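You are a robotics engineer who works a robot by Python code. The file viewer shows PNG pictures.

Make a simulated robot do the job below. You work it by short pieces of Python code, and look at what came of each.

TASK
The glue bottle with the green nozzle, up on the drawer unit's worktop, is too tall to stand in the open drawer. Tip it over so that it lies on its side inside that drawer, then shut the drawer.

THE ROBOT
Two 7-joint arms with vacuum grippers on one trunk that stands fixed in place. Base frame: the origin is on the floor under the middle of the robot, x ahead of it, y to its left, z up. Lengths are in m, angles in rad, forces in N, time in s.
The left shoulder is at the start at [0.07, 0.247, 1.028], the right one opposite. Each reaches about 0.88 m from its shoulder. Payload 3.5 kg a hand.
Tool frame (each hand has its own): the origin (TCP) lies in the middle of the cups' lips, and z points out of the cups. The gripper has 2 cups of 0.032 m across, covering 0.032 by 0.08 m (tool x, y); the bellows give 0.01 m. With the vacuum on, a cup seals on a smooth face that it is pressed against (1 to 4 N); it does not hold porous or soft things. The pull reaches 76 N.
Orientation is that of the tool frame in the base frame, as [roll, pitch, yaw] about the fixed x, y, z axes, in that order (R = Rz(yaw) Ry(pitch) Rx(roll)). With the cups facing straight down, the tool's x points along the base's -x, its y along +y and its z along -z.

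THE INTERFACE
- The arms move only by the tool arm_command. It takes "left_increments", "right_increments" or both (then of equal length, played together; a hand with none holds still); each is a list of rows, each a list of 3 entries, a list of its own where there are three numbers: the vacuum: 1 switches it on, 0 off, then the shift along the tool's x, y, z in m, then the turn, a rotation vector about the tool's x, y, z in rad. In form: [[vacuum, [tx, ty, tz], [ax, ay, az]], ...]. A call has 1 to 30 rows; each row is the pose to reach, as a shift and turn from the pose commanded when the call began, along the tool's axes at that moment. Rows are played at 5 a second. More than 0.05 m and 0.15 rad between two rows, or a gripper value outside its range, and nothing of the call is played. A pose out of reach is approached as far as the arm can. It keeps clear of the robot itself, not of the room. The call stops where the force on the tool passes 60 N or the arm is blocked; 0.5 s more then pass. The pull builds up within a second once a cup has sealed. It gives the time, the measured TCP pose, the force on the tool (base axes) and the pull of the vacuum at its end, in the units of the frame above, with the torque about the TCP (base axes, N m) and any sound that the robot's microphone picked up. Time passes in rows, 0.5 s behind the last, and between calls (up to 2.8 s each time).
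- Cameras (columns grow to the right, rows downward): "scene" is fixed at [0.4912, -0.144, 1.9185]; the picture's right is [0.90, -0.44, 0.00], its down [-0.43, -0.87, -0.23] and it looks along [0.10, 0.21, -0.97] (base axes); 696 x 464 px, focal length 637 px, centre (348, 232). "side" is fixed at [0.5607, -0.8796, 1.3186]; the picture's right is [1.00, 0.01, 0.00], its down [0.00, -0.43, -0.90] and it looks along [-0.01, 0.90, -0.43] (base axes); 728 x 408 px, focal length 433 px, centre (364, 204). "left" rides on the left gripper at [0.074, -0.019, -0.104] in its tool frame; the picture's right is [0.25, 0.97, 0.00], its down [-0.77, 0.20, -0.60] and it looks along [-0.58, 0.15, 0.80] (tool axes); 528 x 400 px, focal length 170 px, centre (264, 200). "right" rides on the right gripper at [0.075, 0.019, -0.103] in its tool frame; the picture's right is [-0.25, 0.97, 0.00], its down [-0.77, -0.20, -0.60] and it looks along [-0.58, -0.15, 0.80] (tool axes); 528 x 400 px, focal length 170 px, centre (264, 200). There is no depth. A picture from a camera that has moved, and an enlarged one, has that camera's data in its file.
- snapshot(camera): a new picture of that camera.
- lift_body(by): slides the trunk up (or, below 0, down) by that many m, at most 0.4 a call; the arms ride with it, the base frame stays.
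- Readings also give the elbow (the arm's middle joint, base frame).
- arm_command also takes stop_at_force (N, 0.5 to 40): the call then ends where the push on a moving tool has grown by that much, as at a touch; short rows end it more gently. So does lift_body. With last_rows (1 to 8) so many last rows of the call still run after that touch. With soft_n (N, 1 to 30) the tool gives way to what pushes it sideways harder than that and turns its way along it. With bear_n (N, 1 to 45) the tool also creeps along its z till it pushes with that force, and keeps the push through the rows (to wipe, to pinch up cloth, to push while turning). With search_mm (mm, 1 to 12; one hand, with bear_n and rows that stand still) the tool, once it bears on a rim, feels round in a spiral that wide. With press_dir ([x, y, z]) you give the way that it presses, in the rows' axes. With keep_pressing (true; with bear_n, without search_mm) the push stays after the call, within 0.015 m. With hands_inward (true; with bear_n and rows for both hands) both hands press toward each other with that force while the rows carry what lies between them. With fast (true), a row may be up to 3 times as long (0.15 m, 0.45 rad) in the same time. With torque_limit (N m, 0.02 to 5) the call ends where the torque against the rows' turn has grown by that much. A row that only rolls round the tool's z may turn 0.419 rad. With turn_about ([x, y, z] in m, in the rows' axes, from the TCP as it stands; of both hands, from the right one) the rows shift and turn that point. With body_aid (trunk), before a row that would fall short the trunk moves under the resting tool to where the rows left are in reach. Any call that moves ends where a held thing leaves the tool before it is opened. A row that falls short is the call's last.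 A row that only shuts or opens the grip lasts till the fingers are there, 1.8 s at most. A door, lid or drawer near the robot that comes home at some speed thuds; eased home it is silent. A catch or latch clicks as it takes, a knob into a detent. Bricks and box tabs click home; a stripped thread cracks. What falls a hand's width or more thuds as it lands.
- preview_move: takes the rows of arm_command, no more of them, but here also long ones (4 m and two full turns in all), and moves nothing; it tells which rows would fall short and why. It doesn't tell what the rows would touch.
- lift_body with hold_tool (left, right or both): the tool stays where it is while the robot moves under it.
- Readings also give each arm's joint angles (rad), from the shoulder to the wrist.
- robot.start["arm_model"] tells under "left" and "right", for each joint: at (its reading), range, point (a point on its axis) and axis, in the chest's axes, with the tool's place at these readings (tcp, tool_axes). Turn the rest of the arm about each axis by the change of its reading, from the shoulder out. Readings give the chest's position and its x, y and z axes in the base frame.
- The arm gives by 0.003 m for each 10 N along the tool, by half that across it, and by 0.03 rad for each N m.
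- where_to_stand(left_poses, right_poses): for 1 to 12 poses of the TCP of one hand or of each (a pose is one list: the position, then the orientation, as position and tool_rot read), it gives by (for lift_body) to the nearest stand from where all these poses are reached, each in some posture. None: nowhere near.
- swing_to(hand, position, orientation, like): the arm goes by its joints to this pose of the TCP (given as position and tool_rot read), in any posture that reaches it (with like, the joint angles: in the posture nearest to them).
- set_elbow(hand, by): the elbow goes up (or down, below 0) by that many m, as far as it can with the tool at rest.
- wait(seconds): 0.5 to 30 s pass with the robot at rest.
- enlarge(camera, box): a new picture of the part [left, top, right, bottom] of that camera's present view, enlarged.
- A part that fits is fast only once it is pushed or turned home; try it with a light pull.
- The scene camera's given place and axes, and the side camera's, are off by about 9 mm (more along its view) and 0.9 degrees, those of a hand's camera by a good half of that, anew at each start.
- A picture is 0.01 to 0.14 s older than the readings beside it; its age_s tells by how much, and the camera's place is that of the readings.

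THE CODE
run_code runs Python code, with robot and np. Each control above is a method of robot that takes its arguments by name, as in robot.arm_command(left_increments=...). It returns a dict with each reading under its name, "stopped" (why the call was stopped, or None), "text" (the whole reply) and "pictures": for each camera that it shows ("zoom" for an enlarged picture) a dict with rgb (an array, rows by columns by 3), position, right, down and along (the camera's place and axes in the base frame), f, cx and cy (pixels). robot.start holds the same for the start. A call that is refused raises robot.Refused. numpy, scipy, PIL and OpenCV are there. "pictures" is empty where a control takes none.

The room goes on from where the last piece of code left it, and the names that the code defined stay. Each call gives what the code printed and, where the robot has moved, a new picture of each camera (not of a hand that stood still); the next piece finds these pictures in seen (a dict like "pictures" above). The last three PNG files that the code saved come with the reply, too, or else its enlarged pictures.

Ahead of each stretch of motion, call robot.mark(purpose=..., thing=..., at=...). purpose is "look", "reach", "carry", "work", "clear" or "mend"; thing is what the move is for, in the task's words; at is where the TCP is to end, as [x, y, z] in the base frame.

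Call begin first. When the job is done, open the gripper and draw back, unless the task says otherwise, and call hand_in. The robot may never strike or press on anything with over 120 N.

Request:
begin()

```text
The code runs in /workdir/runs/start0.
time_s: 0.0
left_position: [0.5379, 0.2093, 1.2123]
left_tool_rot: [-3.141, -0.002, -3.142]
left_contact_force: [1.0, -0.6, -0.6]
left_moment: [0.02, 0.0, 0.0]
left_pull: 0.1
left_joint angles: [2.803, -0.086, 0.124, 1.173, 0.634, -1.635, -0.487]
left_elbow: [0.2157, 0.2127, 1.3518]
right_position: [0.4739, -0.1464, 1.2033]
right_tool_rot: [3.141, -0.001, 3.139]
right_contact_force: [-0.4, 0.4, 1.4]
right_moment: [-0.02, -0.03, 0.0]
right_pull: 0.1
right_joint angles: [2.958, -0.045, 0.389, 1.414, 0.74, -1.529, -0.347]
right_elbow: [0.1636, -0.2176, 1.3723]
trunk travel left (down, up): [-0.524, 0.316]
chest position: [-0.0006, 0.0005, 1.0278]
chest axes: [[1.0, -0.0004, -0.0001], [0.0004, 1.0, 0.0], [0.0001, 0.0, 1.0]]
at 0 s; pictures: scene, right, left, side
```

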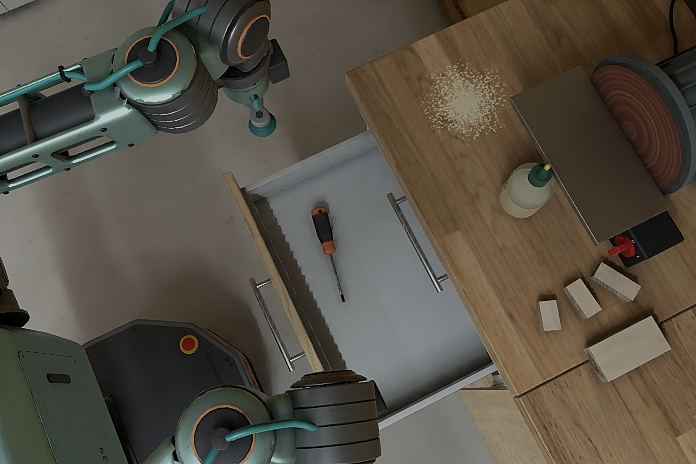

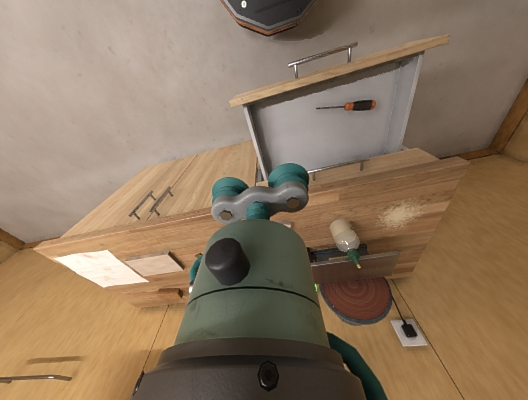

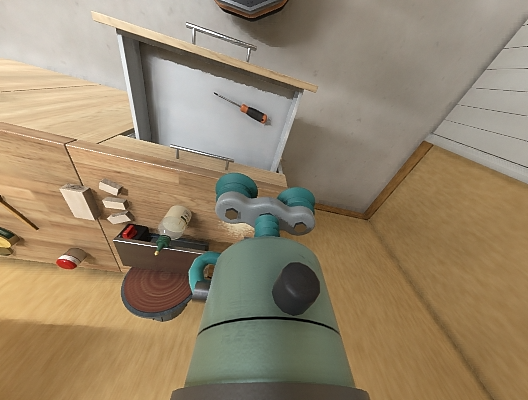

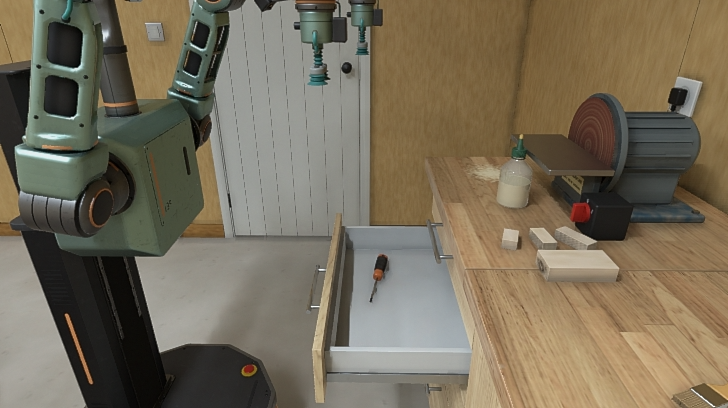

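```python
from PIL import Image
import json
S=robot.start
print(S.keys())
for k,p in S['pictures'].items():
    print(k,{a:(np.round(b,4).tolist() if a!='rgb' else b.shape) for a,b in p.items()})
print(S['arm_model'])
z1=robot.enlarge(camera='side',box=[470,115,570,225])
z2=robot.enlarge(camera='scene',box=[470,140,590,240])
z3=robot.enlarge(camera='side',box=[290,195,500,408])
```

```text
dict_keys(['stopped', 'text', 'time_s', 'left_position', 'left_tool_rot', 'left_contact_force', 'left_moment', 'left_pull', 'left_joint angles', 'left_elbow', 'right_position', 'right_tool_rot', 'right_contact_force', 'right_moment', 'right_pull', 'right_joint angles', 'right_elbow', 'trunk travel left (down, up)', 'chest position', 'chest axes', 'pictures', 'arm_model'])
scene {'position': [0.4912, -0.144, 1.9185], 'right': [0.8988, -0.4383, 0.0], 'down': [-0.4262, -0.8738, -0.2341], 'along': [0.1026, 0.2104, -0.9722], 'f': 637.4, 'cx': 348.0, 'cy': 232.0, 'age_s': 0.11, 'rgb': (464, 696, 3)}
right {'position': [0.3985, -0.1279, 1.3059], 'right': [0.2534, 0.9673, -0.0008], 'down': [0.7709, -0.2014, 0.6042], 'along': [0.5844, -0.1538, -0.7968], 'f': 169.5, 'cx': 264.0, 'cy': 200.0, 'age_s': 0.111, 'rgb': (400, 528, 3)}
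left {'position': [0.4638, 0.191, 1.317], 'right': [-0.253, 0.9675, -0.0001], 'down': [0.7712, 0.2018, 0.6038], 'along': [0.5842, 0.1527, -0.7972], 'f': 169.5, 'cx': 264.0, 'cy': 200.0, 'age_s': 0.108, 'rgb': (400, 528, 3)}
side {'position': [0.5607, -0.8796, 1.3186], 'right': [0.9999, 0.0104, 0.0], 'down': [0.0044, -0.4265, -0.9045], 'along': [-0.0094, 0.9044, -0.4266], 'f': 433.2, 'cx': 364.0, 'cy': 204.0, 'age_s': 0.128, 'rgb': (408, 728, 3)}
{'left': {'at': [2.80265, -0.08482, 0.12479, 1.17216, 0.63425, -1.63468, -0.48782], 'range': [[-1.15192, 2.96706], [-0.40143, 2.56563], [-2.56563, 2.56563], [0.03491, 2.51327], [-1.46608, 1.46608], [-2.00713, 2.00713], [-3.00197, 3.00197]], 'point': [[0.0699, 0.1742, 0.0001], [0.0699, 0.2467, 0.0001], [0.1054, 0.2376, 0.1008], [0.2171, 0.2126, 0.3252], [0.4683, 0.174, 0.3695], [0.5368, 0.2103, 0.3745], [0.5368, 0.2103, 0.3195]], 'axis': [[0.0, -1.0, 0.0], [-0.9432, 0.0, 0.3324], [-0.3312, 0.0847, -0.9398], [0.1453, 0.9887, 0.0379], [-0.0566, -0.0299, 0.9979], [0.4683, -0.8836, 0.0001], [-0.0001, 0.0, 1.0]], 'slides': [False, False, False, False, False, False, False], 'tcp': [0.5368, 0.2103, 0.1845], 'tool_axes': [[-1.0, 0.0004, -0.0001], [0.0004, 1.0, 0.0], [0.0001, 0.0, -1.0]]}, 'right': {'at': [2.95798, -0.04485, 0.38991, 1.41424, 0.74037, -1.52943, -0.34802], 'range': [[-1.15192, 2.96706], [-0.40143, 2.56563], [-2.56563, 2.56563], [0.03491, 2.51327], [-1.46608, 1.46608], [-2.00713, 2.00713], [-3.00197, 3.00197]], 'point': [[0.0699, -0.1742, 0.0001], [0.0699, -0.2467, 0.0001], [0.0894, -0.2419, 0.1053], [0.1631, -0.2189, 0.3452], [0.4008, -0.1215, 0.3686], [0.4738, -0.148, 0.3654], [0.4738, -0.148, 0.3104]], 'axis': [[0.0, -1.0, 0.0], [0.9832, 0.0, -0.1824], [0.1822, 0.0448, 0.9822], [-0.3813, 0.924, 0.0286], [-0.0386, 0.015, -0.9991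], [-0.3415, -0.9399, -0.0009], [0.0003, 0.0008, -1.0]], 'slides': [False, False, False, False, False, False, False], 'tcp': [0.4738, -0.1479, 0.1754], 'tool_axes': [[-1.0, 0.0006, -0.0003], [0.0006, 1.0, 0.0008], [0.0003, 0.0008, -1.0]]}}
at 0 s; pictures: 002_zoom.png, 003_zoom.png, 004_zoom.png
```

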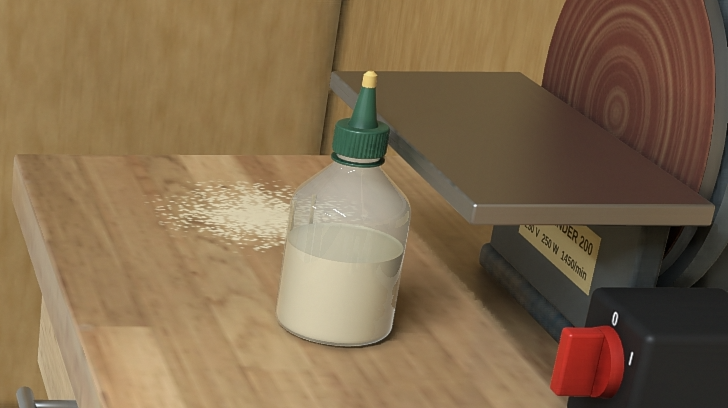

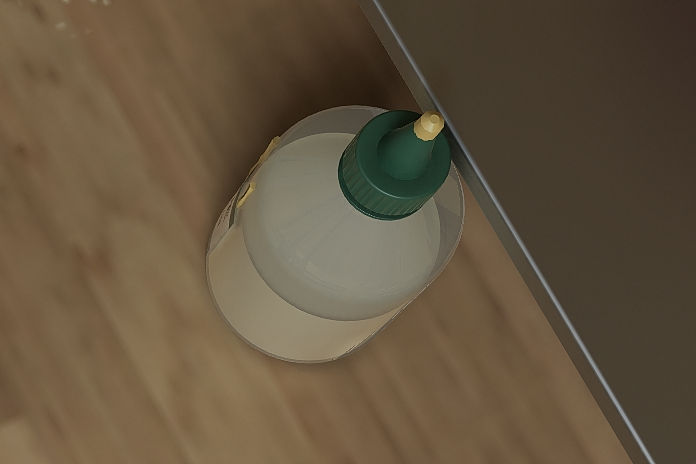

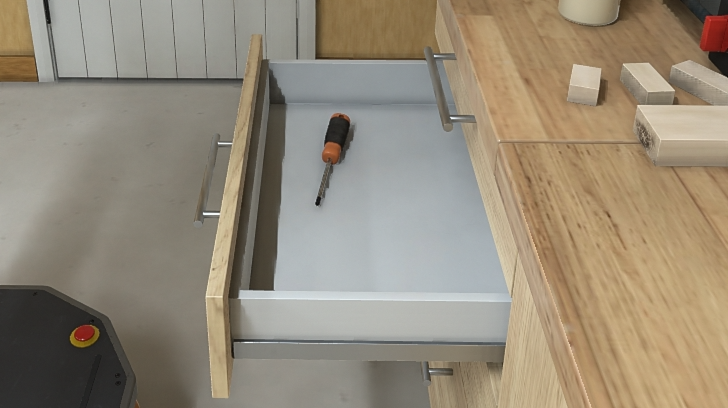

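```python
def cam(p): return {a:(np.round(b,4).tolist() if a!='rgb' else b.shape) for a,b in p.items()}
for z in (z1,z2,z3): print(cam(z['pictures']['zoom']))
z4=robot.enlarge(camera='left',box=[130,190,222,260])
z5=robot.enlarge(camera='right',box=[300,205,392,275])
z6=robot.enlarge(camera='left',box=[80,0,330,190])
for z in (z4,z5,z6): print(cam(z['pictures']['zoom']))
```

```text
{'position': [0.5607, -0.8796, 1.3186], 'right': [0.9999, 0.0104, 0.0], 'down': [0.0044, -0.4265, -0.9045], 'along': [-0.0094, 0.9044, -0.4266], 'f': 1606.7, 'cx': -214.6, 'cy': 330.1, 'age_s': 0.128, 'rgb': (408, 728, 3)}
{'position': [0.4912, -0.144, 1.9185], 'right': [0.8988, -0.4383, 0.0], 'down': [-0.4262, -0.8738, -0.2341], 'along': [0.1026, 0.2104, -0.9722], 'f': 2957.6, 'cx': -496.5, 'cy': 426.9, 'age_s': 0.11, 'rgb': (464, 696, 3)}
{'position': [0.5607, -0.8796, 1.3186], 'right': [0.9999, 0.0104, 0.0], 'down': [0.0044, -0.4265, -0.9045], 'along': [-0.0094, 0.9044, -0.4266], 'f': 829.7, 'cx': 304.6, 'cy': 17.2, 'age_s': 0.128, 'rgb': (408, 728, 3)}
{'position': [0.4638, 0.191, 1.317], 'right': [-0.253, 0.9675, -0.0001], 'down': [0.7712, 0.2018, 0.6038], 'along': [0.5842, 0.1527, -0.7972], 'f': 968.5, 'cx': 766.9, 'cy': 57.1, 'age_s': 0.108, 'rgb': (400, 528, 3)}
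{'position': [0.3985, -0.1279, 1.3059], 'right': [0.2534, 0.9673, -0.0008], 'down': [0.7709, -0.2014, 0.6042], 'along': [0.5844, -0.1538, -0.7968], 'f': 968.5, 'cx': -204.6, 'cy': -28.6, 'age_s': 0.111, 'rgb': (400, 528, 3)}
{'position': [0.4638, 0.191, 1.317], 'right': [-0.253, 0.9675, -0.0001], 'down': [0.7712, 0.2018, 0.6038], 'along': [0.5842, 0.1527, -0.7972], 'f': 356.8, 'cx': 388.2, 'cy': 421.1, 'age_s': 0.108, 'rgb': (400, 528, 3)}
at 0 s; pictures: 005_zoom.png, 006_zoom.png, 007_zoom.png
```

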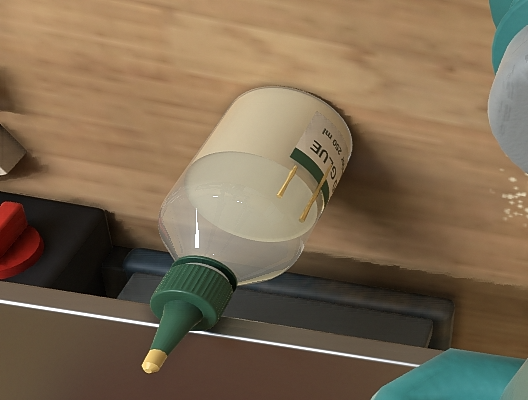

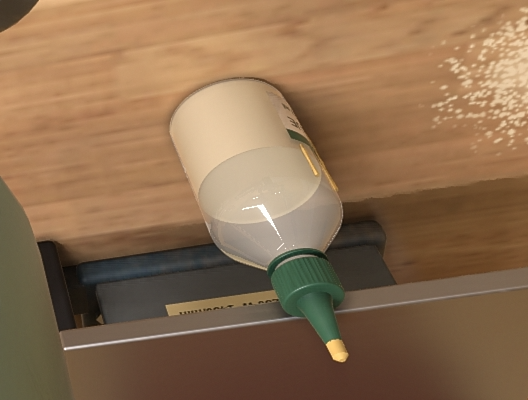

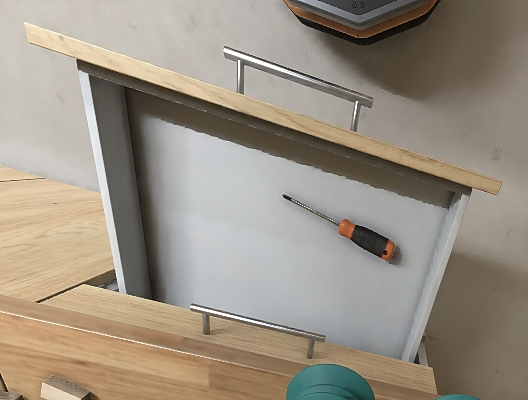

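```python
z7=robot.enlarge(camera='scene',box=[205,110,445,270])
z8=robot.enlarge(camera='scene',box=[230,250,530,450])
z9=robot.enlarge(camera='right',box=[215,15,475,212])
for z in (z7,z8,z9): print(cam(z['pictures']['zoom']))
```

```text
{'position': [0.4912, -0.144, 1.9185], 'right': [0.8988, -0.4383, 0.0], 'down': [-0.4262, -0.8738, -0.2341], 'along': [0.1026, 0.2104, -0.9722], 'f': 1848.5, 'cx': 414.7, 'cy': 353.8, 'age_s': 0.11, 'rgb': (464, 696, 3)}
{'position': [0.4912, -0.144, 1.9185], 'right': [0.8988, -0.4383, 0.0], 'down': [-0.4262, -0.8738, -0.2341], 'along': [0.1026, 0.2104, -0.9722], 'f': 1478.8, 'cx': 273.8, 'cy': -41.8, 'age_s': 0.11, 'rgb': (464, 696, 3)}
{'position': [0.3985, -0.1279, 1.3059], 'right': [0.2534, 0.9673, -0.0008], 'down': [0.7709, -0.2014, 0.6042], 'along': [0.5844, -0.1538, -0.7968], 'f': 344.1, 'cx': 99.5, 'cy': 375.6, 'age_s': 0.111, 'rgb': (400, 528, 3)}
at 0 s; pictures: 008_zoom.png, 009_zoom.png, 010_zoom.png
```

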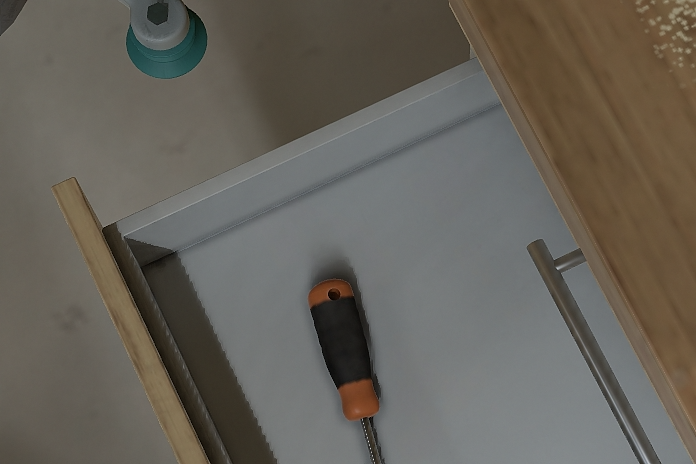

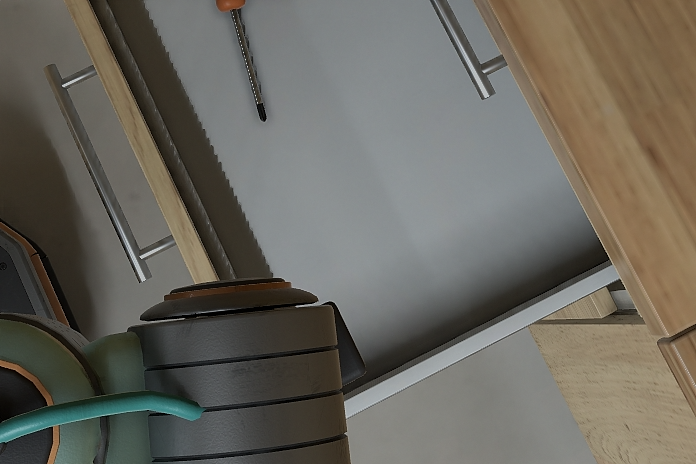

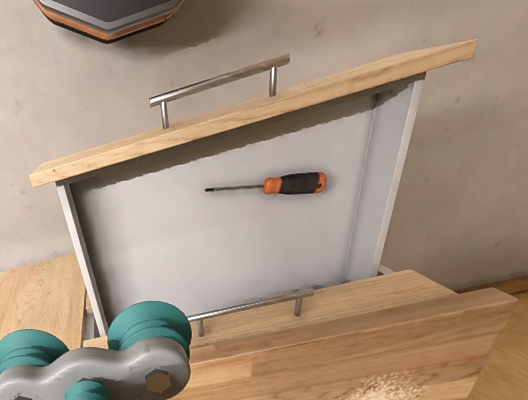

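```python
z10=robot.enlarge(camera='side',box=[260,0,420,90])
z11=robot.enlarge(camera='scene',box=[190,20,340,150])
z12=robot.enlarge(camera='side',box=[400,140,640,290])
for z in (z10,z11,z12): print(cam(z['pictures']['zoom']))
```

```text
{'position': [0.5607, -0.8796, 1.3186], 'right': [0.9999, 0.0104, 0.0], 'down': [0.0044, -0.4265, -0.9045], 'along': [-0.0094, 0.9044, -0.4266], 'f': 1963.7, 'cx': 472.8, 'cy': 924.8, 'age_s': 0.128, 'rgb': (408, 728, 3)}
{'position': [0.4912, -0.144, 1.9185], 'right': [0.8988, -0.4383, 0.0], 'down': [-0.4262, -0.8738, -0.2341], 'along': [0.1026, 0.2104, -0.9722], 'f': 2275.1, 'cx': 644.2, 'cy': 756.7, 'age_s': 0.11, 'rgb': (464, 696, 3)}
{'position': [0.5607, -0.8796, 1.3186], 'right': [0.9999, 0.0104, 0.0], 'down': [0.0044, -0.4265, -0.9045], 'along': [-0.0094, 0.9044, -0.4266], 'f': 1178.2, 'cx': -60.3, 'cy': 174.1, 'age_s': 0.128, 'rgb': (408, 728, 3)}
at 0 s; pictures: 011_zoom.png, 012_zoom.png, 013_zoom.png
```

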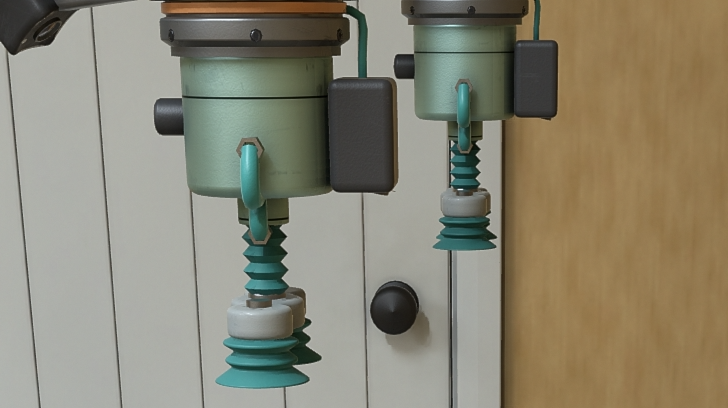

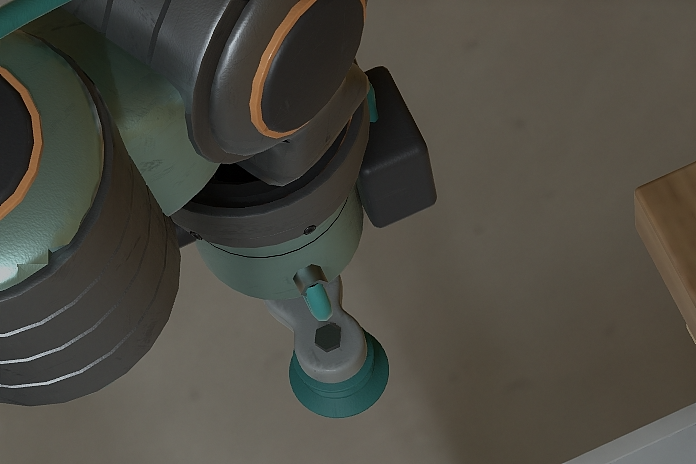

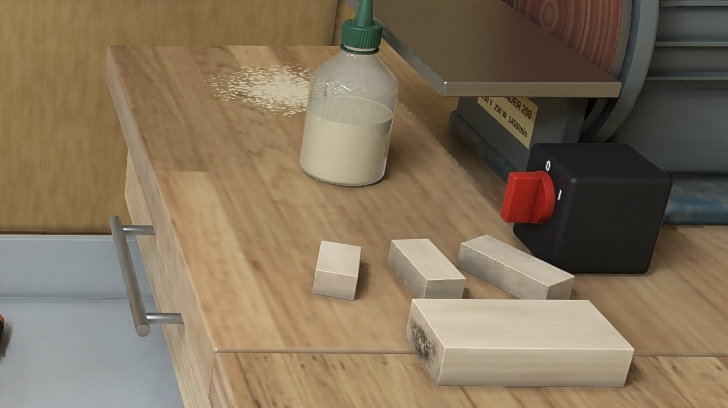

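```python
from scipy.spatial.transform import Rotation as Rot
from scipy.optimize import least_squares
Z={i:globals()['z%d'%i]['pictures']['zoom'] for i in range(1,13)}
camof={1:'side',2:'scene',3:'side',4:'left',5:'right',6:'left',7:'scene',8:'scene',9:'right',10:'side',11:'scene',12:'side'}
for k in ('scene','side','left','right'):
    Z[k]=S['pictures'][k]; camof[k]=k
obs={
 'tip':[(1,370,72),(2,433,118),(4,150,369),(5,341,358)],
 'sdtip':[(3,317,205),(6,283,196),(8,264,121),(9,205,190)],
 'dfL_in':[(3,262,35),(6,502,182),(7,74,177),(9,478,39)],
 'dfR_in':[(3,223,296),(6,25,27),(9,29,176)],
 'hL':[(3,218,136),(6,372,102),(8,50,67),(9,289,59)],
 'hR':[(3,198,220),(6,224,52),(8,144,279),(9,150,102)],
 'uhL':[(3,428,50),(6,325,339),(7,535,243),(9,313,291),(12,115,219)],
 'uhR':[(3,448,127),(6,191,307),(8,488,95),(12,143,330)],
 'wtc':[(11,636,190),(12,107,46),(9,518,297)],
 'sdend':[(3,341,116),(6,393,252),(7,330,281),(9,327,182)],
 'sandc':[(1,474,206),(12,443,83),(5,63,348)],
 'lcup':[(10,464,247),(11,339,372)],
 'rcup':[(10,262,380)],
}
known={'lcup':np.array(S['left_position'])+[0,-0.024,0],'rcup':np.array(S['right_position'])+[0,-0.024,0]}
def Rc(p): return np.array([p['right'],p['down'],p['along']],float)
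def proj(p,X,c=np.zeros(6)):
    R=Rc(p)@Rot.from_rotvec(c[3:]).as_matrix().T
    q=(np.asarray(X)-np.array(p['position'])-c[:3])@R.T
    return np.stack([p['f']*q[...,0]/q[...,2]+p['cx'],p['f']*q[...,1]/q[...,2]+p['cy']],-1)
def ray(p,u,v,c=np.zeros(6)):
    R=Rc(p)@Rot.from_rotvec(c[3:]).as_matrix().T
    d=np.array([(u-p['cx'])/p['f'],(v-p['cy'])/p['f'],1])@R
    return np.array(p['position'])+c[:3],d/np.linalg.norm(d)
def tri(rs):
    A=sum(np.eye(3)-np.outer(d,d) for o,d in rs);b=sum((np.eye(3)-np.outer(d,d))@o for o,d in rs)
    return np.linalg.solve(A,b)
names=[n for n in obs if n not in known]
X0=np.array([tri([ray(Z[i],u,v) for i,u,v in obs[n]]) for n in names])
cams=['scene','side','left','right']
def res(x,show=False):
    C={k:x[6*i:6*i+6] for i,k in enumerate(cams)}
    P=dict(zip(names,x[24:].reshape(-1,3)));P.update(known)
    r=[]
    for n in obs:
        for i,u,v in obs[n]:
            e=(proj(Z[i],P[n],C[camof[i]])-[u,v]); r+=list(e/1.5)
            if show: print('   ',n,i,np.round(e,1))
    for k in cams:
        s=1 if k in('scene','side') else .55
        r+=list(C[k][:3]/(.006*s))+list(C[k][3:]/(.01*s))
    return np.array(r)
sol=least_squares(res,np.r_[np.zeros(24),X0.ravel()],loss='soft_l1')
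res(sol.x,True)
C={k:sol.x[6*i:6*i+6] for i,k in enumerate(cams)}
P=dict(zip(names,sol.x[24:].reshape(-1,3)))
for k in C: print(k,np.round(C[k],4))
for n,x in zip(names,X0): print(n,np.round(P[n],4),np.round(x,4))
```

```text
tip 1 [0.1 0.8]
    tip 2 [-0.2  0.1]
    tip 4 [-0.1  0.3]
    tip 5 [0.3 0.3]
    sdtip 3 [ 0.9 -0.2]
    sdtip 6 [ 0.  -1.4]
    sdtip 8 [ 0.7 -0.2]
    sdtip 9 [ 0.1 -1.5]
    dfL_in 3 [-3.9 -0.2]
    dfL_in 6 [-0.1  5.5]
    dfL_in 7 [-8.6  0.2]
    dfL_in 9 [-0.6  6.8]
    dfR_in 3 [-10.1   0.1]
    dfR_in 6 [-0.2  0.5]
    dfR_in 9 [0.9 1.4]
    hL 3 [-0.1 -0. ]
    hL 6 [-0.6 -0.1]
    hL 8 [ 0.8 -1. ]
    hL 9 [-0.6 -2.1]
    hR 3 [1.5 0.4]
    hR 6 [-0.4 -1.8]
    hR 8 [ 0.9 -0.6]
    hR 9 [ 0.3 -1.3]
    uhL 3 [ 0.1 -1. ]
    uhL 6 [ 0.6 -0.6]
    uhL 7 [0.2 0.1]
    uhL 9 [-0.1  0.1]
    uhL 12 [0.1 0.3]
    uhR 3 [ 0.1 -0.2]
    uhR 6 [ 1.4 -0.4]
    uhR 8 [-0.   0.9]
    uhR 12 [ 0.5 -0.3]
    wtc 11 [0.1 0.3]
    wtc 12 [0.3 0.4]
    wtc 9 [1. 0.]
    sdend 3 [ 1.  -0.5]
    sdend 6 [0.2 0.9]
    sdend 7 [-0.6  0.1]
    sdend 9 [-1.4 -0.5]
    sandc 1 [-0.8  0. ]
    sandc 12 [1.1 0.1]
    sandc 5 [0.  0.1]
    lcup 10 [-1.  -0.2]
    lcup 11 [ 0.3 -0.3]
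    rcup 10 [ 0.3 -0.1]
scene [ 0.0072  0.0017 -0.0084  0.0182 -0.0003  0.005 ]
side [-0.0007 -0.0033  0.0017  0.0074  0.0004  0.0056]
left [-0.0003 -0.      0.004  -0.0016  0.0012 -0.0033]
right [ 0.0008  0.0037  0.0088 -0.0003 -0.0188  0.0043]
tip [0.8812 0.0213 1.0671] [0.8843 0.0147 1.0551]
sdtip [0.5632 0.0338 0.6156] [0.5613 0.0255 0.6051]
dfL_in [0.4626 0.3574 0.7138] [0.4607 0.3496 0.703 ]
dfR_in [ 0.4577 -0.2463  0.7168] [ 0.4582 -0.2479  0.7083]
hL [0.4153 0.1531 0.647 ] [0.4129 0.1463 0.6376]
hR [ 0.4145 -0.0466  0.6515] [ 0.4112 -0.0549  0.6437]
uhL [0.7159 0.1534 0.7932] [0.717  0.1466 0.782 ]
uhR [ 0.7157 -0.047   0.7926] [ 0.7177 -0.0577  0.7873]
wtc [0.7245 0.3543 0.9039] [0.7225 0.3417 0.894 ]
sdend [0.6007 0.2346 0.6339] [0.5986 0.2279 0.6219]
sandc [ 0.8998 -0.1039  1.0325] [ 0.9006 -0.1085  1.022 ]
at 0 s; pictures: none, as the robot has not moved
```

```python
obs['dfL_in']=[(3,262,35),(6,497,194),(7,74,177),(9,473,57)]
obs['dfR_in']=[(3,223,296),(6,28,43),(9,32,186)]
obs['dfL_out']=[(3,252,35),(6,502,182),(7,53,187)]
obs['dfR_out']=[(3,207,296),(6,24,22)]
names=[n for n in obs if n not in known]
X0=np.array([tri([ray(Z[i],u,v) for i,u,v in obs[n]]) for n in names])
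sol=least_squares(res,np.r_[np.zeros(24),X0.ravel()],loss='soft_l1')
res(sol.x,True)
C={k:sol.x[6*i:6*i+6] for i,k in enumerate(cams)}
P=dict(zip(names,sol.x[24:].reshape(-1,3)))
for k in C: print(k,np.round(C[k],4))
for n,x in zip(names,X0): print(n,np.round(P[n],4),np.round(x,4))
def onpl(i,u,v,ax,val):
    o,d=ray(Z[i],u,v,C[camof[i]]); return o+d*(val-o[ax])/d[ax]
```

```text
tip 1 [0.1 0.6]
    tip 2 [-0.1  0. ]
    tip 4 [-0.2  0.1]
    tip 5 [0.4 0.1]
    sdtip 3 [ 0.3 -0.1]
    sdtip 6 [-0.  -0.6]
    sdtip 8 [ 0.4 -0.1]
    sdtip 9 [ 0.2 -0.6]
    dfL_in 3 [-0.1 -0.5]
    dfL_in 6 [0.3 0.1]
    dfL_in 7 [ 0.6 -0.2]
    dfL_in 9 [-0.6 -1.2]
    dfR_in 3 [0.3 0.2]
    dfR_in 6 [-0.1 -0.7]
    dfR_in 9 [1.  0.4]
    hL 3 [-0.8 -0.1]
    hL 6 [-0.6  1.2]
    hL 8 [-0.1 -0.4]
    hL 9 [-0.6 -0.7]
    hR 3 [0.4 0.2]
    hR 6 [-0.1 -0.8]
    hR 8 [ 0.6 -0. ]
    hR 9 [ 0.8 -0.4]
    uhL 3 [ 0.  -0.8]
    uhL 6 [0.3 0.1]
    uhL 7 [-0.2  0.1]
    uhL 9 [-0.3  0.8]
    uhL 12 [-0.1  0.6]
    uhR 3 [-0.2 -0.2]
    uhR 6 [1.3 0.2]
    uhR 8 [0.2 0.8]
    uhR 12 [ 0.1 -0.2]
    wtc 11 [-0.6  0.2]
    wtc 12 [0.7 0.3]
    wtc 9 [0.1 1.1]
    sdend 3 [ 0.7 -0.1]
    sdend 6 [-0.   1.7]
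    sdend 7 [-1.9  0.1]
    sdend 9 [-1.7  0.6]
    sandc 1 [-0.8  0. ]
    sandc 12 [1.1 0.1]
    sandc 5 [0.  0.1]
    lcup 10 [-1.1 -0.2]
    lcup 11 [ 0.3 -0.2]
    rcup 10 [ 0.3 -0.2]
    dfL_out 3 [ 0.3 -0. ]
    dfL_out 6 [ 0.1 -0.9]
    dfL_out 7 [ 0.3 -0.2]
    dfR_out 3 [-0.4 -0. ]
    dfR_out 6 [-0.1  0.3]
scene [ 0.0059  0.0038 -0.0081  0.0158 -0.0002  0.0008]
side [-0.001  -0.0025  0.0013  0.0077  0.0009  0.0051]
left [-0.0024 -0.0011  0.0054 -0.0021  0.0015 -0.003 ]
right [ 0.0013  0.002   0.0114 -0.0002 -0.0142  0.0044]
tip [0.8802 0.0197 1.0676] [0.8843 0.0147 1.0551]
sdtip [0.5622 0.0323 0.617 ] [0.5613 0.0255 0.6051]
dfL_in [0.4692 0.3524 0.7174] [0.4688 0.3477 0.7054]
dfR_in [ 0.4681 -0.2478  0.719 ] [ 0.4674 -0.2486  0.7096]
hL [0.4143 0.152  0.6485] [0.4129 0.1463 0.6376]
hR [ 0.4132 -0.0476  0.6532] [ 0.4112 -0.0549  0.6437]
uhL [0.7153 0.1517 0.794 ] [0.717  0.1466 0.782 ]
uhR [ 0.7147 -0.0486  0.7938] [ 0.7177 -0.0577  0.7873]
wtc [0.7244 0.3523 0.9049] [0.7225 0.3417 0.894 ]
sdend [0.5999 0.2332 0.6346] [0.5986 0.2279 0.6219]
sandc [ 0.8986 -0.1055  1.033 ] [ 0.9006 -0.1085  1.022 ]
dfL_out [0.4532 0.3527 0.7161] [0.4549 0.3467 0.7053]
dfR_out [ 0.4513 -0.2471  0.7185] [ 0.4558 -0.2463  0.7098]
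at 0 s; pictures: none, as the robot has not moved
```

```python
from PIL import ImageDraw
for lab,a in [('floor/wallL corner',(7,177,250)),('floor/wallL back',(7,500,104)),('floorL side',(3,286,103)),('floorL right',(9,374,108)),('floorR left',(6,127,88)),('floorR left2',(6,153,299))]:
    for zf in (0.61,0.615,0.62): print(lab,np.round(onpl(*a,2,zf),4))
for lab,a in [('wallL top in',(7,124,236)),('wallL top in back',(7,484,70)),('wallL top side',(3,270,62)),('wallR top side in',(3,240,291)),('wallR top side out',(3,240,299)),('wallR in back',(3,508,294)),('wallR scene in',(8,610,262)),('wallR left in',(6,89,74))]:
    for zf in (0.685,0.695,0.705): print(lab,np.round(onpl(*a,2,zf),4))
def overlay(i,pts,col='red',im=None):
    im=im or Image.fromarray(Z[i]['rgb']).copy(); d=ImageDraw.Draw(im)
    for u,v in proj(Z[i],np.array(pts),C[camof[i]]): d.point((u,v),fill=col)
    return im
bx,by=P['tip'][:2]
th=np.linspace(0,2*np.pi,120)
def circ(z,r,x=None,y=None): return np.c_[(x or bx)+r*np.cos(th),(y or by)+r*np.sin(th),z+0*th]
pts=np.vstack([circ(0.905,0.035),circ(0.96,0.035),circ(0.99,0.035),circ(1.035,0.016)])
ims=[overlay(i,pts) for i in (1,2,4,5)]
W=Image.new('RGB',(1424,864))
W.paste(ims[0],(0,0));W.paste(ims[1],(728,0));W.paste(ims[2],(0,464));W.paste(ims[3],(728,464));W.save('ov.png')
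```

```text
floor/wallL corner [0.5119 0.3109 0.61  ]
floor/wallL corner [0.5119 0.3092 0.615 ]
floor/wallL corner [0.5118 0.3075 0.62  ]
floor/wallL back [0.7773 0.3091 0.61  ]
floor/wallL back [0.7762 0.3074 0.615 ]
floor/wallL back [0.7752 0.3056 0.62  ]
floorL side [0.5096 0.3123 0.61  ]
floorL side [0.5099 0.3039 0.615 ]
floorL side [0.5103 0.2955 0.62  ]
floorL right [0.5125 0.3075 0.61  ]
floorL right [0.5117 0.3044 0.615 ]
floorL right [0.511  0.3014 0.62  ]
floorR left [ 0.4851 -0.2016  0.61  ]
floorR left [ 0.4849 -0.1988  0.615 ]
floorR left [ 0.4848 -0.1961  0.62  ]
floorR left2 [ 0.805  -0.2061  0.61  ]
floorR left2 [ 0.8026 -0.2033  0.615 ]
floorR left2 [ 0.8002 -0.2005  0.62  ]
wallL top in [0.4821 0.3105 0.685 ]
wallL top in [0.4822 0.3068 0.695 ]
wallL top in [0.4823 0.3031 0.705 ]
wallL top in back [0.7625 0.3113 0.685 ]
wallL top in back [0.7604 0.3077 0.695 ]
wallL top in back [0.7582 0.304  0.705 ]
wallL top side [0.4841 0.3161 0.685 ]
wallL top side [0.4853 0.2972 0.695 ]
wallL top side [0.4864 0.2783 0.705 ]
wallR top side in [ 0.4799 -0.2041  0.685 ]
wallR top side in [ 0.4812 -0.2147  0.695 ]
wallR top side in [ 0.4824 -0.2254  0.705 ]
wallR top side out [ 0.4809 -0.2157  0.685 ]
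wallR top side out [ 0.4822 -0.2262  0.695 ]
wallR top side out [ 0.4834 -0.2367  0.705 ]
wallR in back [ 0.7641 -0.2043  0.685 ]
wallR in back [ 0.7608 -0.215   0.695 ]
wallR in back [ 0.7576 -0.2257  0.705 ]
wallR scene in [ 0.7606 -0.2031  0.685 ]
wallR scene in [ 0.7585 -0.2026  0.695 ]
wallR scene in [ 0.7563 -0.2021  0.705 ]
wallR left in [ 0.4806 -0.2056  0.685 ]
wallR left in [ 0.4803 -0.1994  0.695 ]
wallR left in [ 0.48   -0.1932  0.705 ]
at 0 s; pictures: ov.png
```

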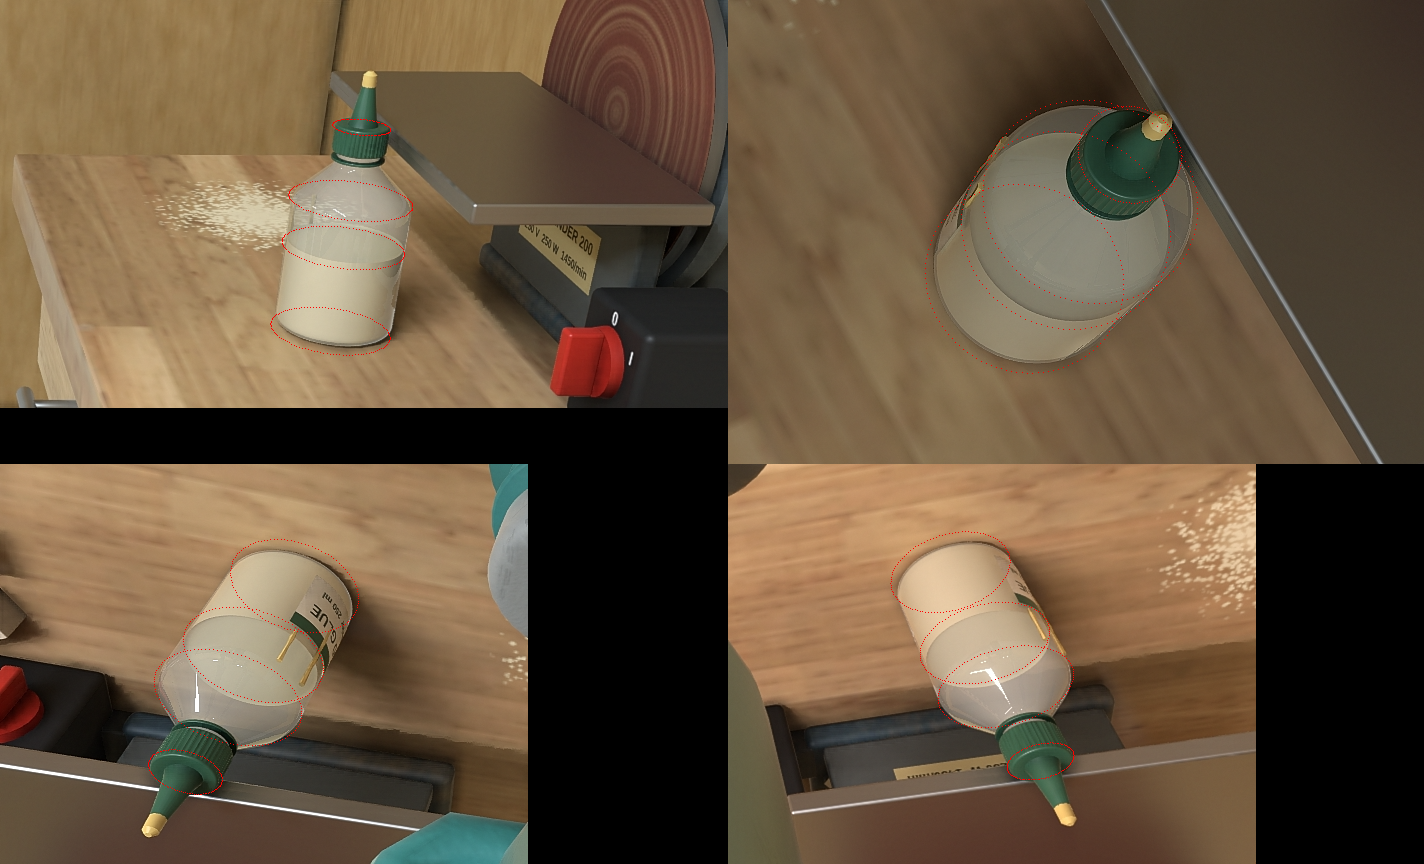

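```python
def hitcyl(i,u,v,r=0.0335):
    o,d=ray(Z[i],u,v,C[camof[i]]); oc=o[:2]-[bx,by]; a=d[:2]@d[:2]; b=2*oc@d[:2]; c=oc@oc-r*r
    t=(-b-np.sqrt(max(b*b-4*a*c,0)))/(2*a); X=o+t*d
    return np.round(X,4), round(np.degrees(np.arctan2(X[1]-by,-(X[0]-bx))),1)
print('label',hitcyl(4,316,113),hitcyl(4,290,155),'run',hitcyl(4,295,168),hitcyl(4,279,195),hitcyl(5,302,146),hitcyl(5,316,174))
for a in [('scene',539,301),('scene',557,300),('scene',561,329),('scene',566,286),('scene',580,277)]: print('block',np.round(onpl(*a,2,0.925),3))
for a in [('scene',346,73),('scene',515,396),(12,216,350)]: print('edge',np.round(onpl(*a,2,0.905),3))
for a in [('scene',511,97),('scene',598,243)]: print('sander table',np.round(onpl(*a,2,1.033),3))
zz=robot.enlarge(camera='side',box=[455,145,576,213]); Z[13]=zz['pictures']['zoom'];camof[13]='side'
pts=np.vstack([circ(0.906,0.031),circ(0.910,0.0335),circ(0.99,0.0335),circ(1.035,0.015)])
overlay(13,pts).resize((1456,816),Image.LANCZOS).save('ov.png')

def Rof(rpy): return Rot.from_euler('xyz',rpy)
def frame(z,y):
    z=np.array(z,float);z/=np.linalg.norm(z);y=np.array(y,float);y-=z*(y@z);y/=np.linalg.norm(y)
    return Rot.from_matrix(np.c_[np.cross(y,z),y,z])
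def rows(poses,p0,R0,vac):
    vac=vac if hasattr(vac,'__len__') else [vac]*len(poses)
    return [[int(v),R0.inv().apply(np.array(p)-p0).tolist(),(R0.inv()*R).as_rotvec().tolist()] for (p,R),v in zip(poses,vac)]
p0=np.array(S['right_position']);R0=Rof(S['right_tool_rot'])
yaw=np.radians(10);ad=np.array([np.cos(yaw),np.sin(yaw),0])
Rg=frame(ad,[0,0,-1]); pg=np.array([bx,by,0.950])-0.0335*ad
Rp=frame([0,0,-1],[-1,0,0]); pp=np.array([0.565,-0.09,0.68])
Rd=frame([1,0,0],[0,0,-1])
print((R0.inv()*Rg).magnitude())
seq=[(pg-0.13*ad,Rg),(pg,Rg),(pg-0.2*ad+[0,0,0.05],Rg),(pp+[0,0,0.2],Rp),(pp,Rp),(pp+[0,0,0.1],Rp),([0.42,-0.12,0.66],Rd),([0.755,-0.12,0.66],Rd)]
print(robot.preview_move(right_increments=rows(seq,p0,R0,0))['text'])
```

```text
label (array([0.852 , 0.0378, 0.9221]), np.float64(32.7)) (array([0.8516, 0.0371, 0.956 ]), np.float64(31.4)) run (array([0.8548, 0.0415, 0.9613]), np.float64(40.6)) (array([0.8546, 0.0412, 0.9809]), np.float64(40.0)) (array([0.8559, 0.0427, 0.9605]), np.float64(43.4)) (array([0.855 , 0.0417, 0.9805]), np.float64(41.2))
block [ 0.819 -0.14   0.925]
block [ 0.845 -0.151  0.925]
block [ 0.828 -0.192  0.925]
block [ 0.869 -0.138  0.925]
block [ 0.896 -0.135  0.925]
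edge [0.725 0.352 0.905]
edge [ 0.719 -0.25   0.905]
edge [ 0.725 -0.248  0.905]
sander table [0.901 0.145 1.033]
sander table [ 0.9   -0.105  1.033]
2.2004151016908304
right hand would fall short: row 7, 8 (row 7: joint 2, 5 at its end (1 is at the shoulder); short by 0.072 m and 0.646 rad; another posture of the arm reaches the last pose; with body_aid the robot looks for a place from which the rows are in reach)
at 0 s; pictures: scene, side, ov.png
```

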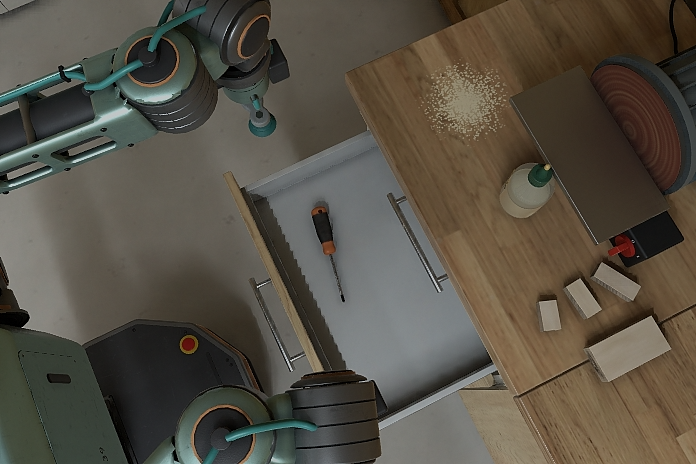

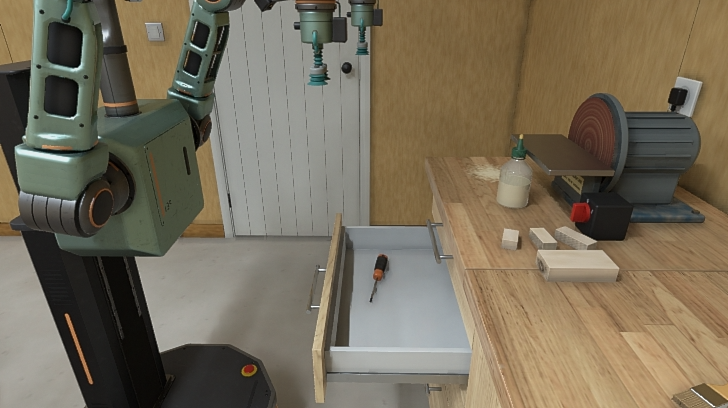

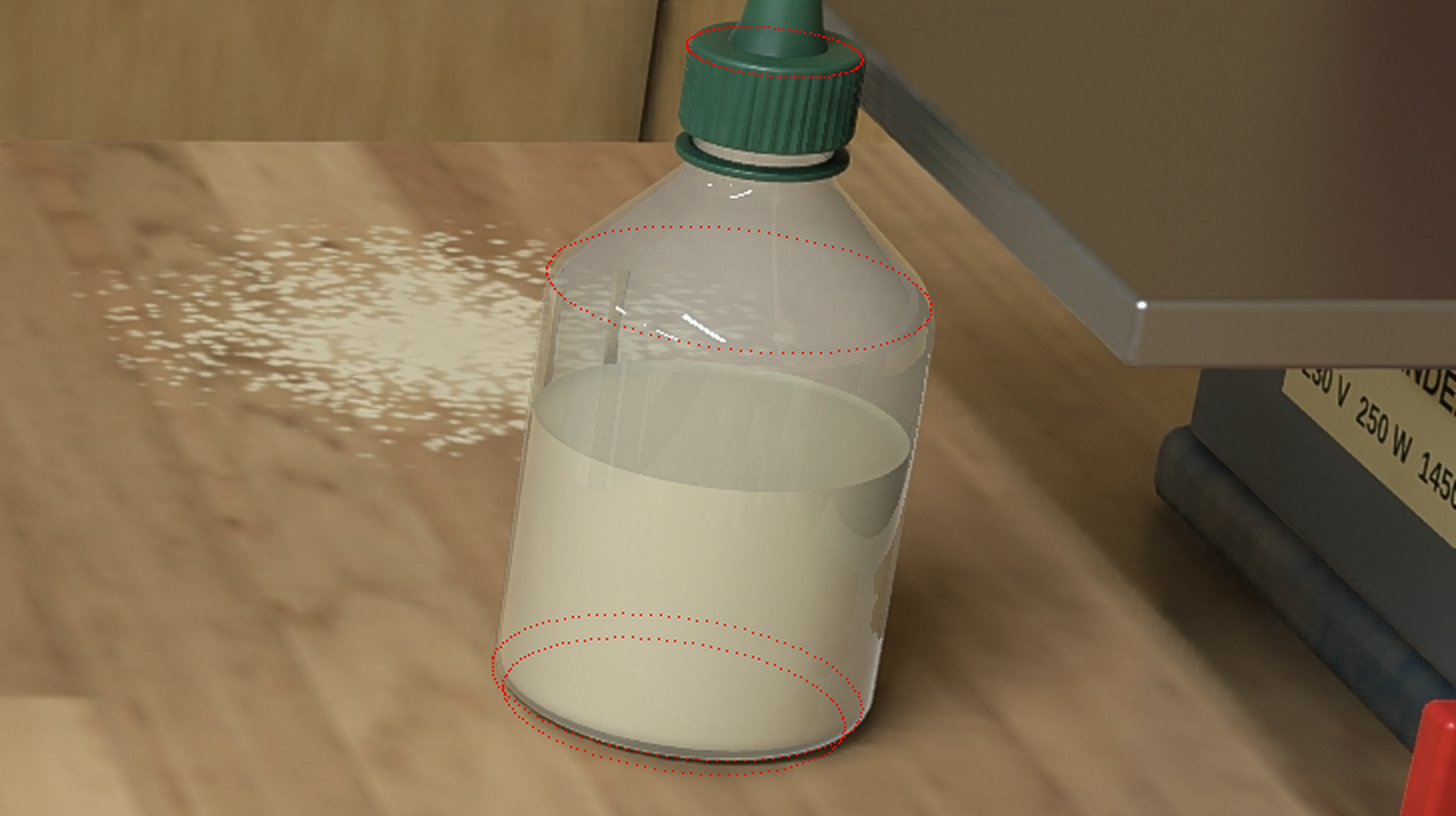

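```python
base=[(pg-0.13*ad,Rg),(pg,Rg),(pg-0.2*ad+[0,0,0.05],Rg),(pp+[0,0,0.2],Rp),(pp,Rp),(pp+[0,0,0.08],Rp)]
for y in (-0.18,-0.1,0.05):
  for tilt in (0,15,30):
    t=np.radians(tilt)
    Rd=frame([np.cos(t),0,-np.sin(t)],[0,0,-1])
    Rm=frame([np.cos(1.0),0,-np.sin(1.0)],[0,0,-1])
    seq=base+[([0.43,y,0.77],Rm),([0.425,y,0.67],Rd),([0.755,y,0.67],Rd)]
    print(y,tilt,robot.preview_move(right_increments=rows(seq,p0,R0,0))['text'])
print(np.round(onpl(3,212,397,1,-0.247),3),np.round(onpl(3,226,397,1,-0.247),3))
Rd=frame([1,0,0],[0,0,-1])
L=lambda p,R:list(map(float,p))+R.as_euler('xyz').tolist()
print(robot.where_to_stand(right_poses=[L(pg,Rg),L(pp,Rp),L([0.425,-0.12,0.67],Rd),L([0.755,-0.12,0.67],Rd)])['text'])
```

```text
-0.18 0 right hand would fall short: row 8, 9 (row 8: the arm would meet the robot's body; short by 0.074 m and 0.82 rad; another posture of the arm reaches the last pose; with body_aid the robot looks for a place from which the rows are in reach)
-0.18 15 right hand would fall short: row 8, 9 (row 8: joint 2, 4, 5 at its end (1 is at the shoulder); short by 0.059 m and 0.489 rad; another posture of the arm reaches the last pose; with body_aid the robot looks for a place from which the rows are in reach)
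-0.18 30 right hand would fall short: row 8, 9 (row 8: joint 2, 5 at its end (1 is at the shoulder); short by 0.039 m and 0.209 rad; another posture of the arm reaches the last pose; with body_aid the robot looks for a place from which the rows are in reach)
-0.1 0 right hand would fall short: row 8, 9 (row 8: the arm would meet the robot's body; short by 0.072 m and 0.785 rad; another posture of the arm reaches the last pose; with body_aid the robot looks for a place from which the rows are in reach)
-0.1 15 right hand would fall short: row 8, 9 (row 8: the arm would meet the robot's body; short by 0.062 m and 0.506 rad; another posture of the arm reaches the last pose; with body_aid the robot looks for a place from which the rows are in reach)
-0.1 30 right hand would fall short: row 8, 9 (row 8: joint 2, 5 at its end (1 is at the shoulder); short by 0.039 m and 0.209 rad; another posture of the arm reaches the last pose; with body_aid the robot looks for a place from which the rows are in reach)
0.05 0 right hand would fall short: row 8, 9 (row 8: the arm would meet the robot's body; short by 0.088 m and 0.96 rad; another posture of the arm reaches the last pose; with body_aid the robot looks for a place from which the rows are in reach)
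0.05 15 right hand would fall short: row 8, 9 (row 8: the arm would meet the robot's body; short by 0.084 m and 0.681 rad; another posture of the arm reaches the last pose; with body_aid the robot looks for a place from which the rows are in reach)
0.05 30 right hand would fall short: row 8, 9 (row 8: the arm would meet the robot's body; short by 0.08 m and 0.419 rad; another posture of the arm reaches the last pose; with body_aid the robot looks for a place from which the rows are in reach)
[ 0.45  -0.247  0.577] [ 0.465 -0.247  0.577]
by: -0.1
at 0 s; pictures: scene, side
```

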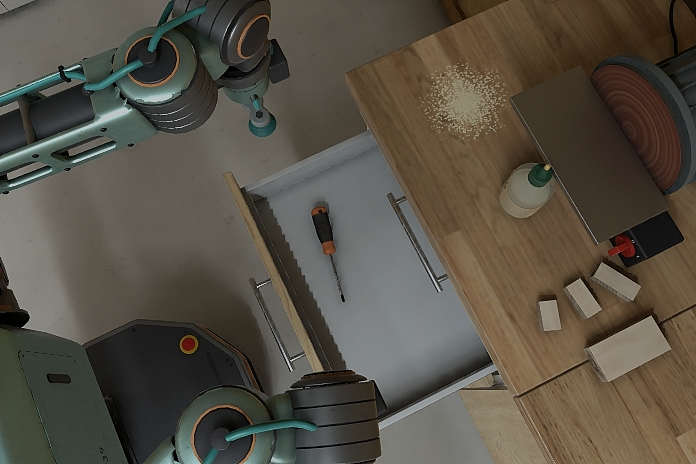

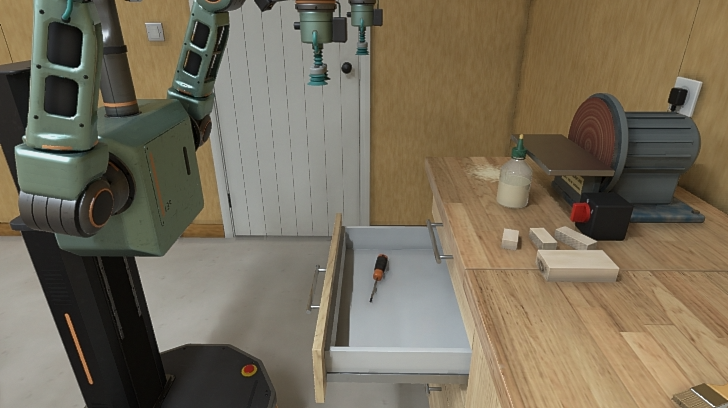

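```python
AM=S['arm_model']
def fk(q,hand='right',cz=1.0278):
    m=AM[hand];R=np.eye(3);t=np.zeros(3);pts=[];axs=[]
    for i in range(7):
        a=np.array(m['axis'][i]);p=np.array(m['point'][i])
        pts.append(R@p+t);axs.append(R@a)
        Ri=Rot.from_rotvec(a/np.linalg.norm(a)*(q[i]-m['at'][i])).as_matrix()
        t=t+R@(p-Ri@p);R=R@Ri
    c=np.array([0,0,cz])
    return R@np.array(m['tcp'])+t+c,Rot.from_matrix(R@np.array(m['tool_axes']).T),np.array(pts)+c,np.array(axs)
def ik(p,R,q0,hand='right',cz=1.0278,w=0.003):
    lo,hi=np.array(AM[hand]['range']).T
    def f(q):
        a,b,_,_=fk(q,hand,cz); return np.r_[a-p,0.3*(b*R.inv()).as_rotvec(),w*(q-q0)]
    s=least_squares(f,np.clip(q0,lo+1e-3,hi-1e-3),bounds=(lo,hi),max_nfev=60)
    return s.x,np.linalg.norm(s.fun[:6])
rng=np.random.default_rng(0);lo,hi=np.array(AM['right']['range']).T
def tiltR(deg): t=np.radians(deg); return frame([np.cos(t),0,-np.sin(t)],[-np.sin(t),0,-np.cos(t)])
for nm,p,R,cz in [('grasp',pg,Rg,1.028),('place',pp,Rp,1.028),('push0',[0.43,-0.12,0.67],Rd,1.028),('push0 low',[0.43,-0.12,0.67],Rd,0.9),('push45',[0.43,-0.12,0.67],tiltR(45),1.028),('push1',[0.755,-0.12,0.67],Rd,1.028)]:
    out=[]
    for k in range(14):
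        q,e=ik(np.array(p),R,rng.uniform(lo,hi),cz=cz,w=0.001)
        if e<1e-3: out.append((fk(q,cz=cz)[2][3],q))
    print(nm)
    for el,q in sorted(out,key=lambda a:a[0][2]): print('  ',np.round(el,2),np.round(q,2))
```

```text
grasp
   [ 0.42 -0.25  0.95] [ 1.34  0.1   1.71  0.98 -0.24  0.66  2.82]
   [ 0.42 -0.25  0.97] [ 1.4   0.11  1.6   0.98 -0.21  0.68  2.95]
   [ 0.43 -0.25  1.01] [ 1.54  0.1   1.33  0.99 -0.13  0.72 -3.  ]
   [ 0.43 -0.25  1.01] [ 1.54  0.1   1.33  0.99 -0.13  0.72 -3.  ]
   [ 0.43 -0.24  1.05] [ 1.68  0.05  1.06  0.99 -0.02  0.74 -2.64]
   [ 0.42 -0.21  1.09] [ 1.79 -0.03  0.81  0.99  0.08  0.73 -2.3 ]
   [ 0.42 -0.2   1.09] [ 1.82 -0.07  0.73  0.99  0.11  0.73 -2.19]
   [ 0.41 -0.16  1.12] [ 1.91 -0.21  0.44  0.98  0.21  0.68 -1.79]
   [ 0.39 -0.1   1.12] [ 1.94 -0.4   0.1   0.97  0.29  0.6  -1.35]
   [ 0.39 -0.13  1.12] [ 1.94 -0.32  0.25  0.98  0.26  0.64 -1.53]
place
   [ 0.42 -0.3   0.98] [ 1.43  0.24  1.54  1.29  1.47  0.11 -2.1 ]
   [ 0.42 -0.3   0.98] [ 1.43  0.24  1.54  1.29  1.47  0.11 -2.1 ]
   [ 0.4  -0.18  1.15] [ 1.99 -0.15  0.33  1.52  0.27 -0.47 -1.42]
push0
   [ 0.05 -0.35  0.69] [-0.11  0.37  2.07  1.98 -1.11  0.08  1.57]
   [-0.03 -0.29  0.69] [-0.35  0.19  2.43  2.01 -0.73 -0.01  1.46]
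   [ 0.13 -0.37  0.7 ] [ 0.17  0.45  1.67  1.94 -1.47  0.21  1.65]
   [ 0.13 -0.37  0.7 ] [ 0.17  0.45  1.67  1.94 -1.47  0.21  1.65]
push0 low
   [-0.02 -0.26  0.55] [-0.33  0.09  2.41  2.38 -0.75  0.28  1.11]
   [ 0.13 -0.35  0.56] [ 0.16  0.38  1.81  2.37 -1.47  0.32  1.15]
push45
   [ 0.05 -0.16  0.68] [-0.12 -0.18  2.51  2.26 -1.47  0.97  0.43]
   [ 0.04 -0.14  0.69] [-0.17 -0.25  2.57  2.26 -1.38  0.96  0.41]
   [ 0.22 -0.43  0.76] [ 0.44  0.61  2.1   2.29  0.62  1.6  -2.94]
   [ 0.23 -0.44  0.78] [ 0.54  0.66  1.94  2.29  0.43  1.59 -3.  ]
   [ 0.31 -0.45  0.86] [ 0.99  0.67  1.26  2.29 -0.38  1.59  3.  ]
   [ 0.32 -0.44  0.87] [ 1.04  0.65  1.18  2.29 -0.48  1.59  2.97]
   [ 0.34 -0.43  0.88] [ 1.11  0.62  1.08  2.29 -0.61  1.6   2.92]
   [ 0.4  -0.35  0.94] [ 1.38  0.34  0.59  2.26 -1.33  1.65  2.72]
   [ 0.39 -0.09  1.08] [ 1.83 -0.4   0.45  2.27  1.17  0.92 -0.39]
push1
   [ 0.26 -0.23  0.73] [ 0.49  0.    2.57  1.04 -0.5   0.03  1.86]
   [ 0.26 -0.23  0.73] [ 0.49  0.    2.57  1.04 -0.5   0.03  1.86]
   [ 0.28 -0.26  0.74] [ 0.56  0.09  2.33  1.01 -0.63  0.12  2.05]
   [ 0.32 -0.29  0.77] [ 0.74  0.2   1.83  0.95 -0.81  0.36  2.43]
   [ 0.39 -0.11  0.93] [ 1.38 -0.4  -0.17  0.96  0.78  0.95 -0.79]
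   [ 0.42 -0.25  0.94] [ 1.4   0.04  0.44  1.07 -0.31  1.19 -2.29]
   [ 0.42 -0.2   0.96] [ 1.46 -0.11  0.28  1.08  0.2   1.21 -1.67]
   [ 0.42 -0.19  0.96] [ 1.46 -0.14  0.24  1.07  0.3   1.19 -1.55]
   [ 0.42 -0.19  0.96] [ 1.46 -0.13  0.25  1.07  0.28  1.2  -1.57]
at 0 s; pictures: none, as the robot has not moved
```

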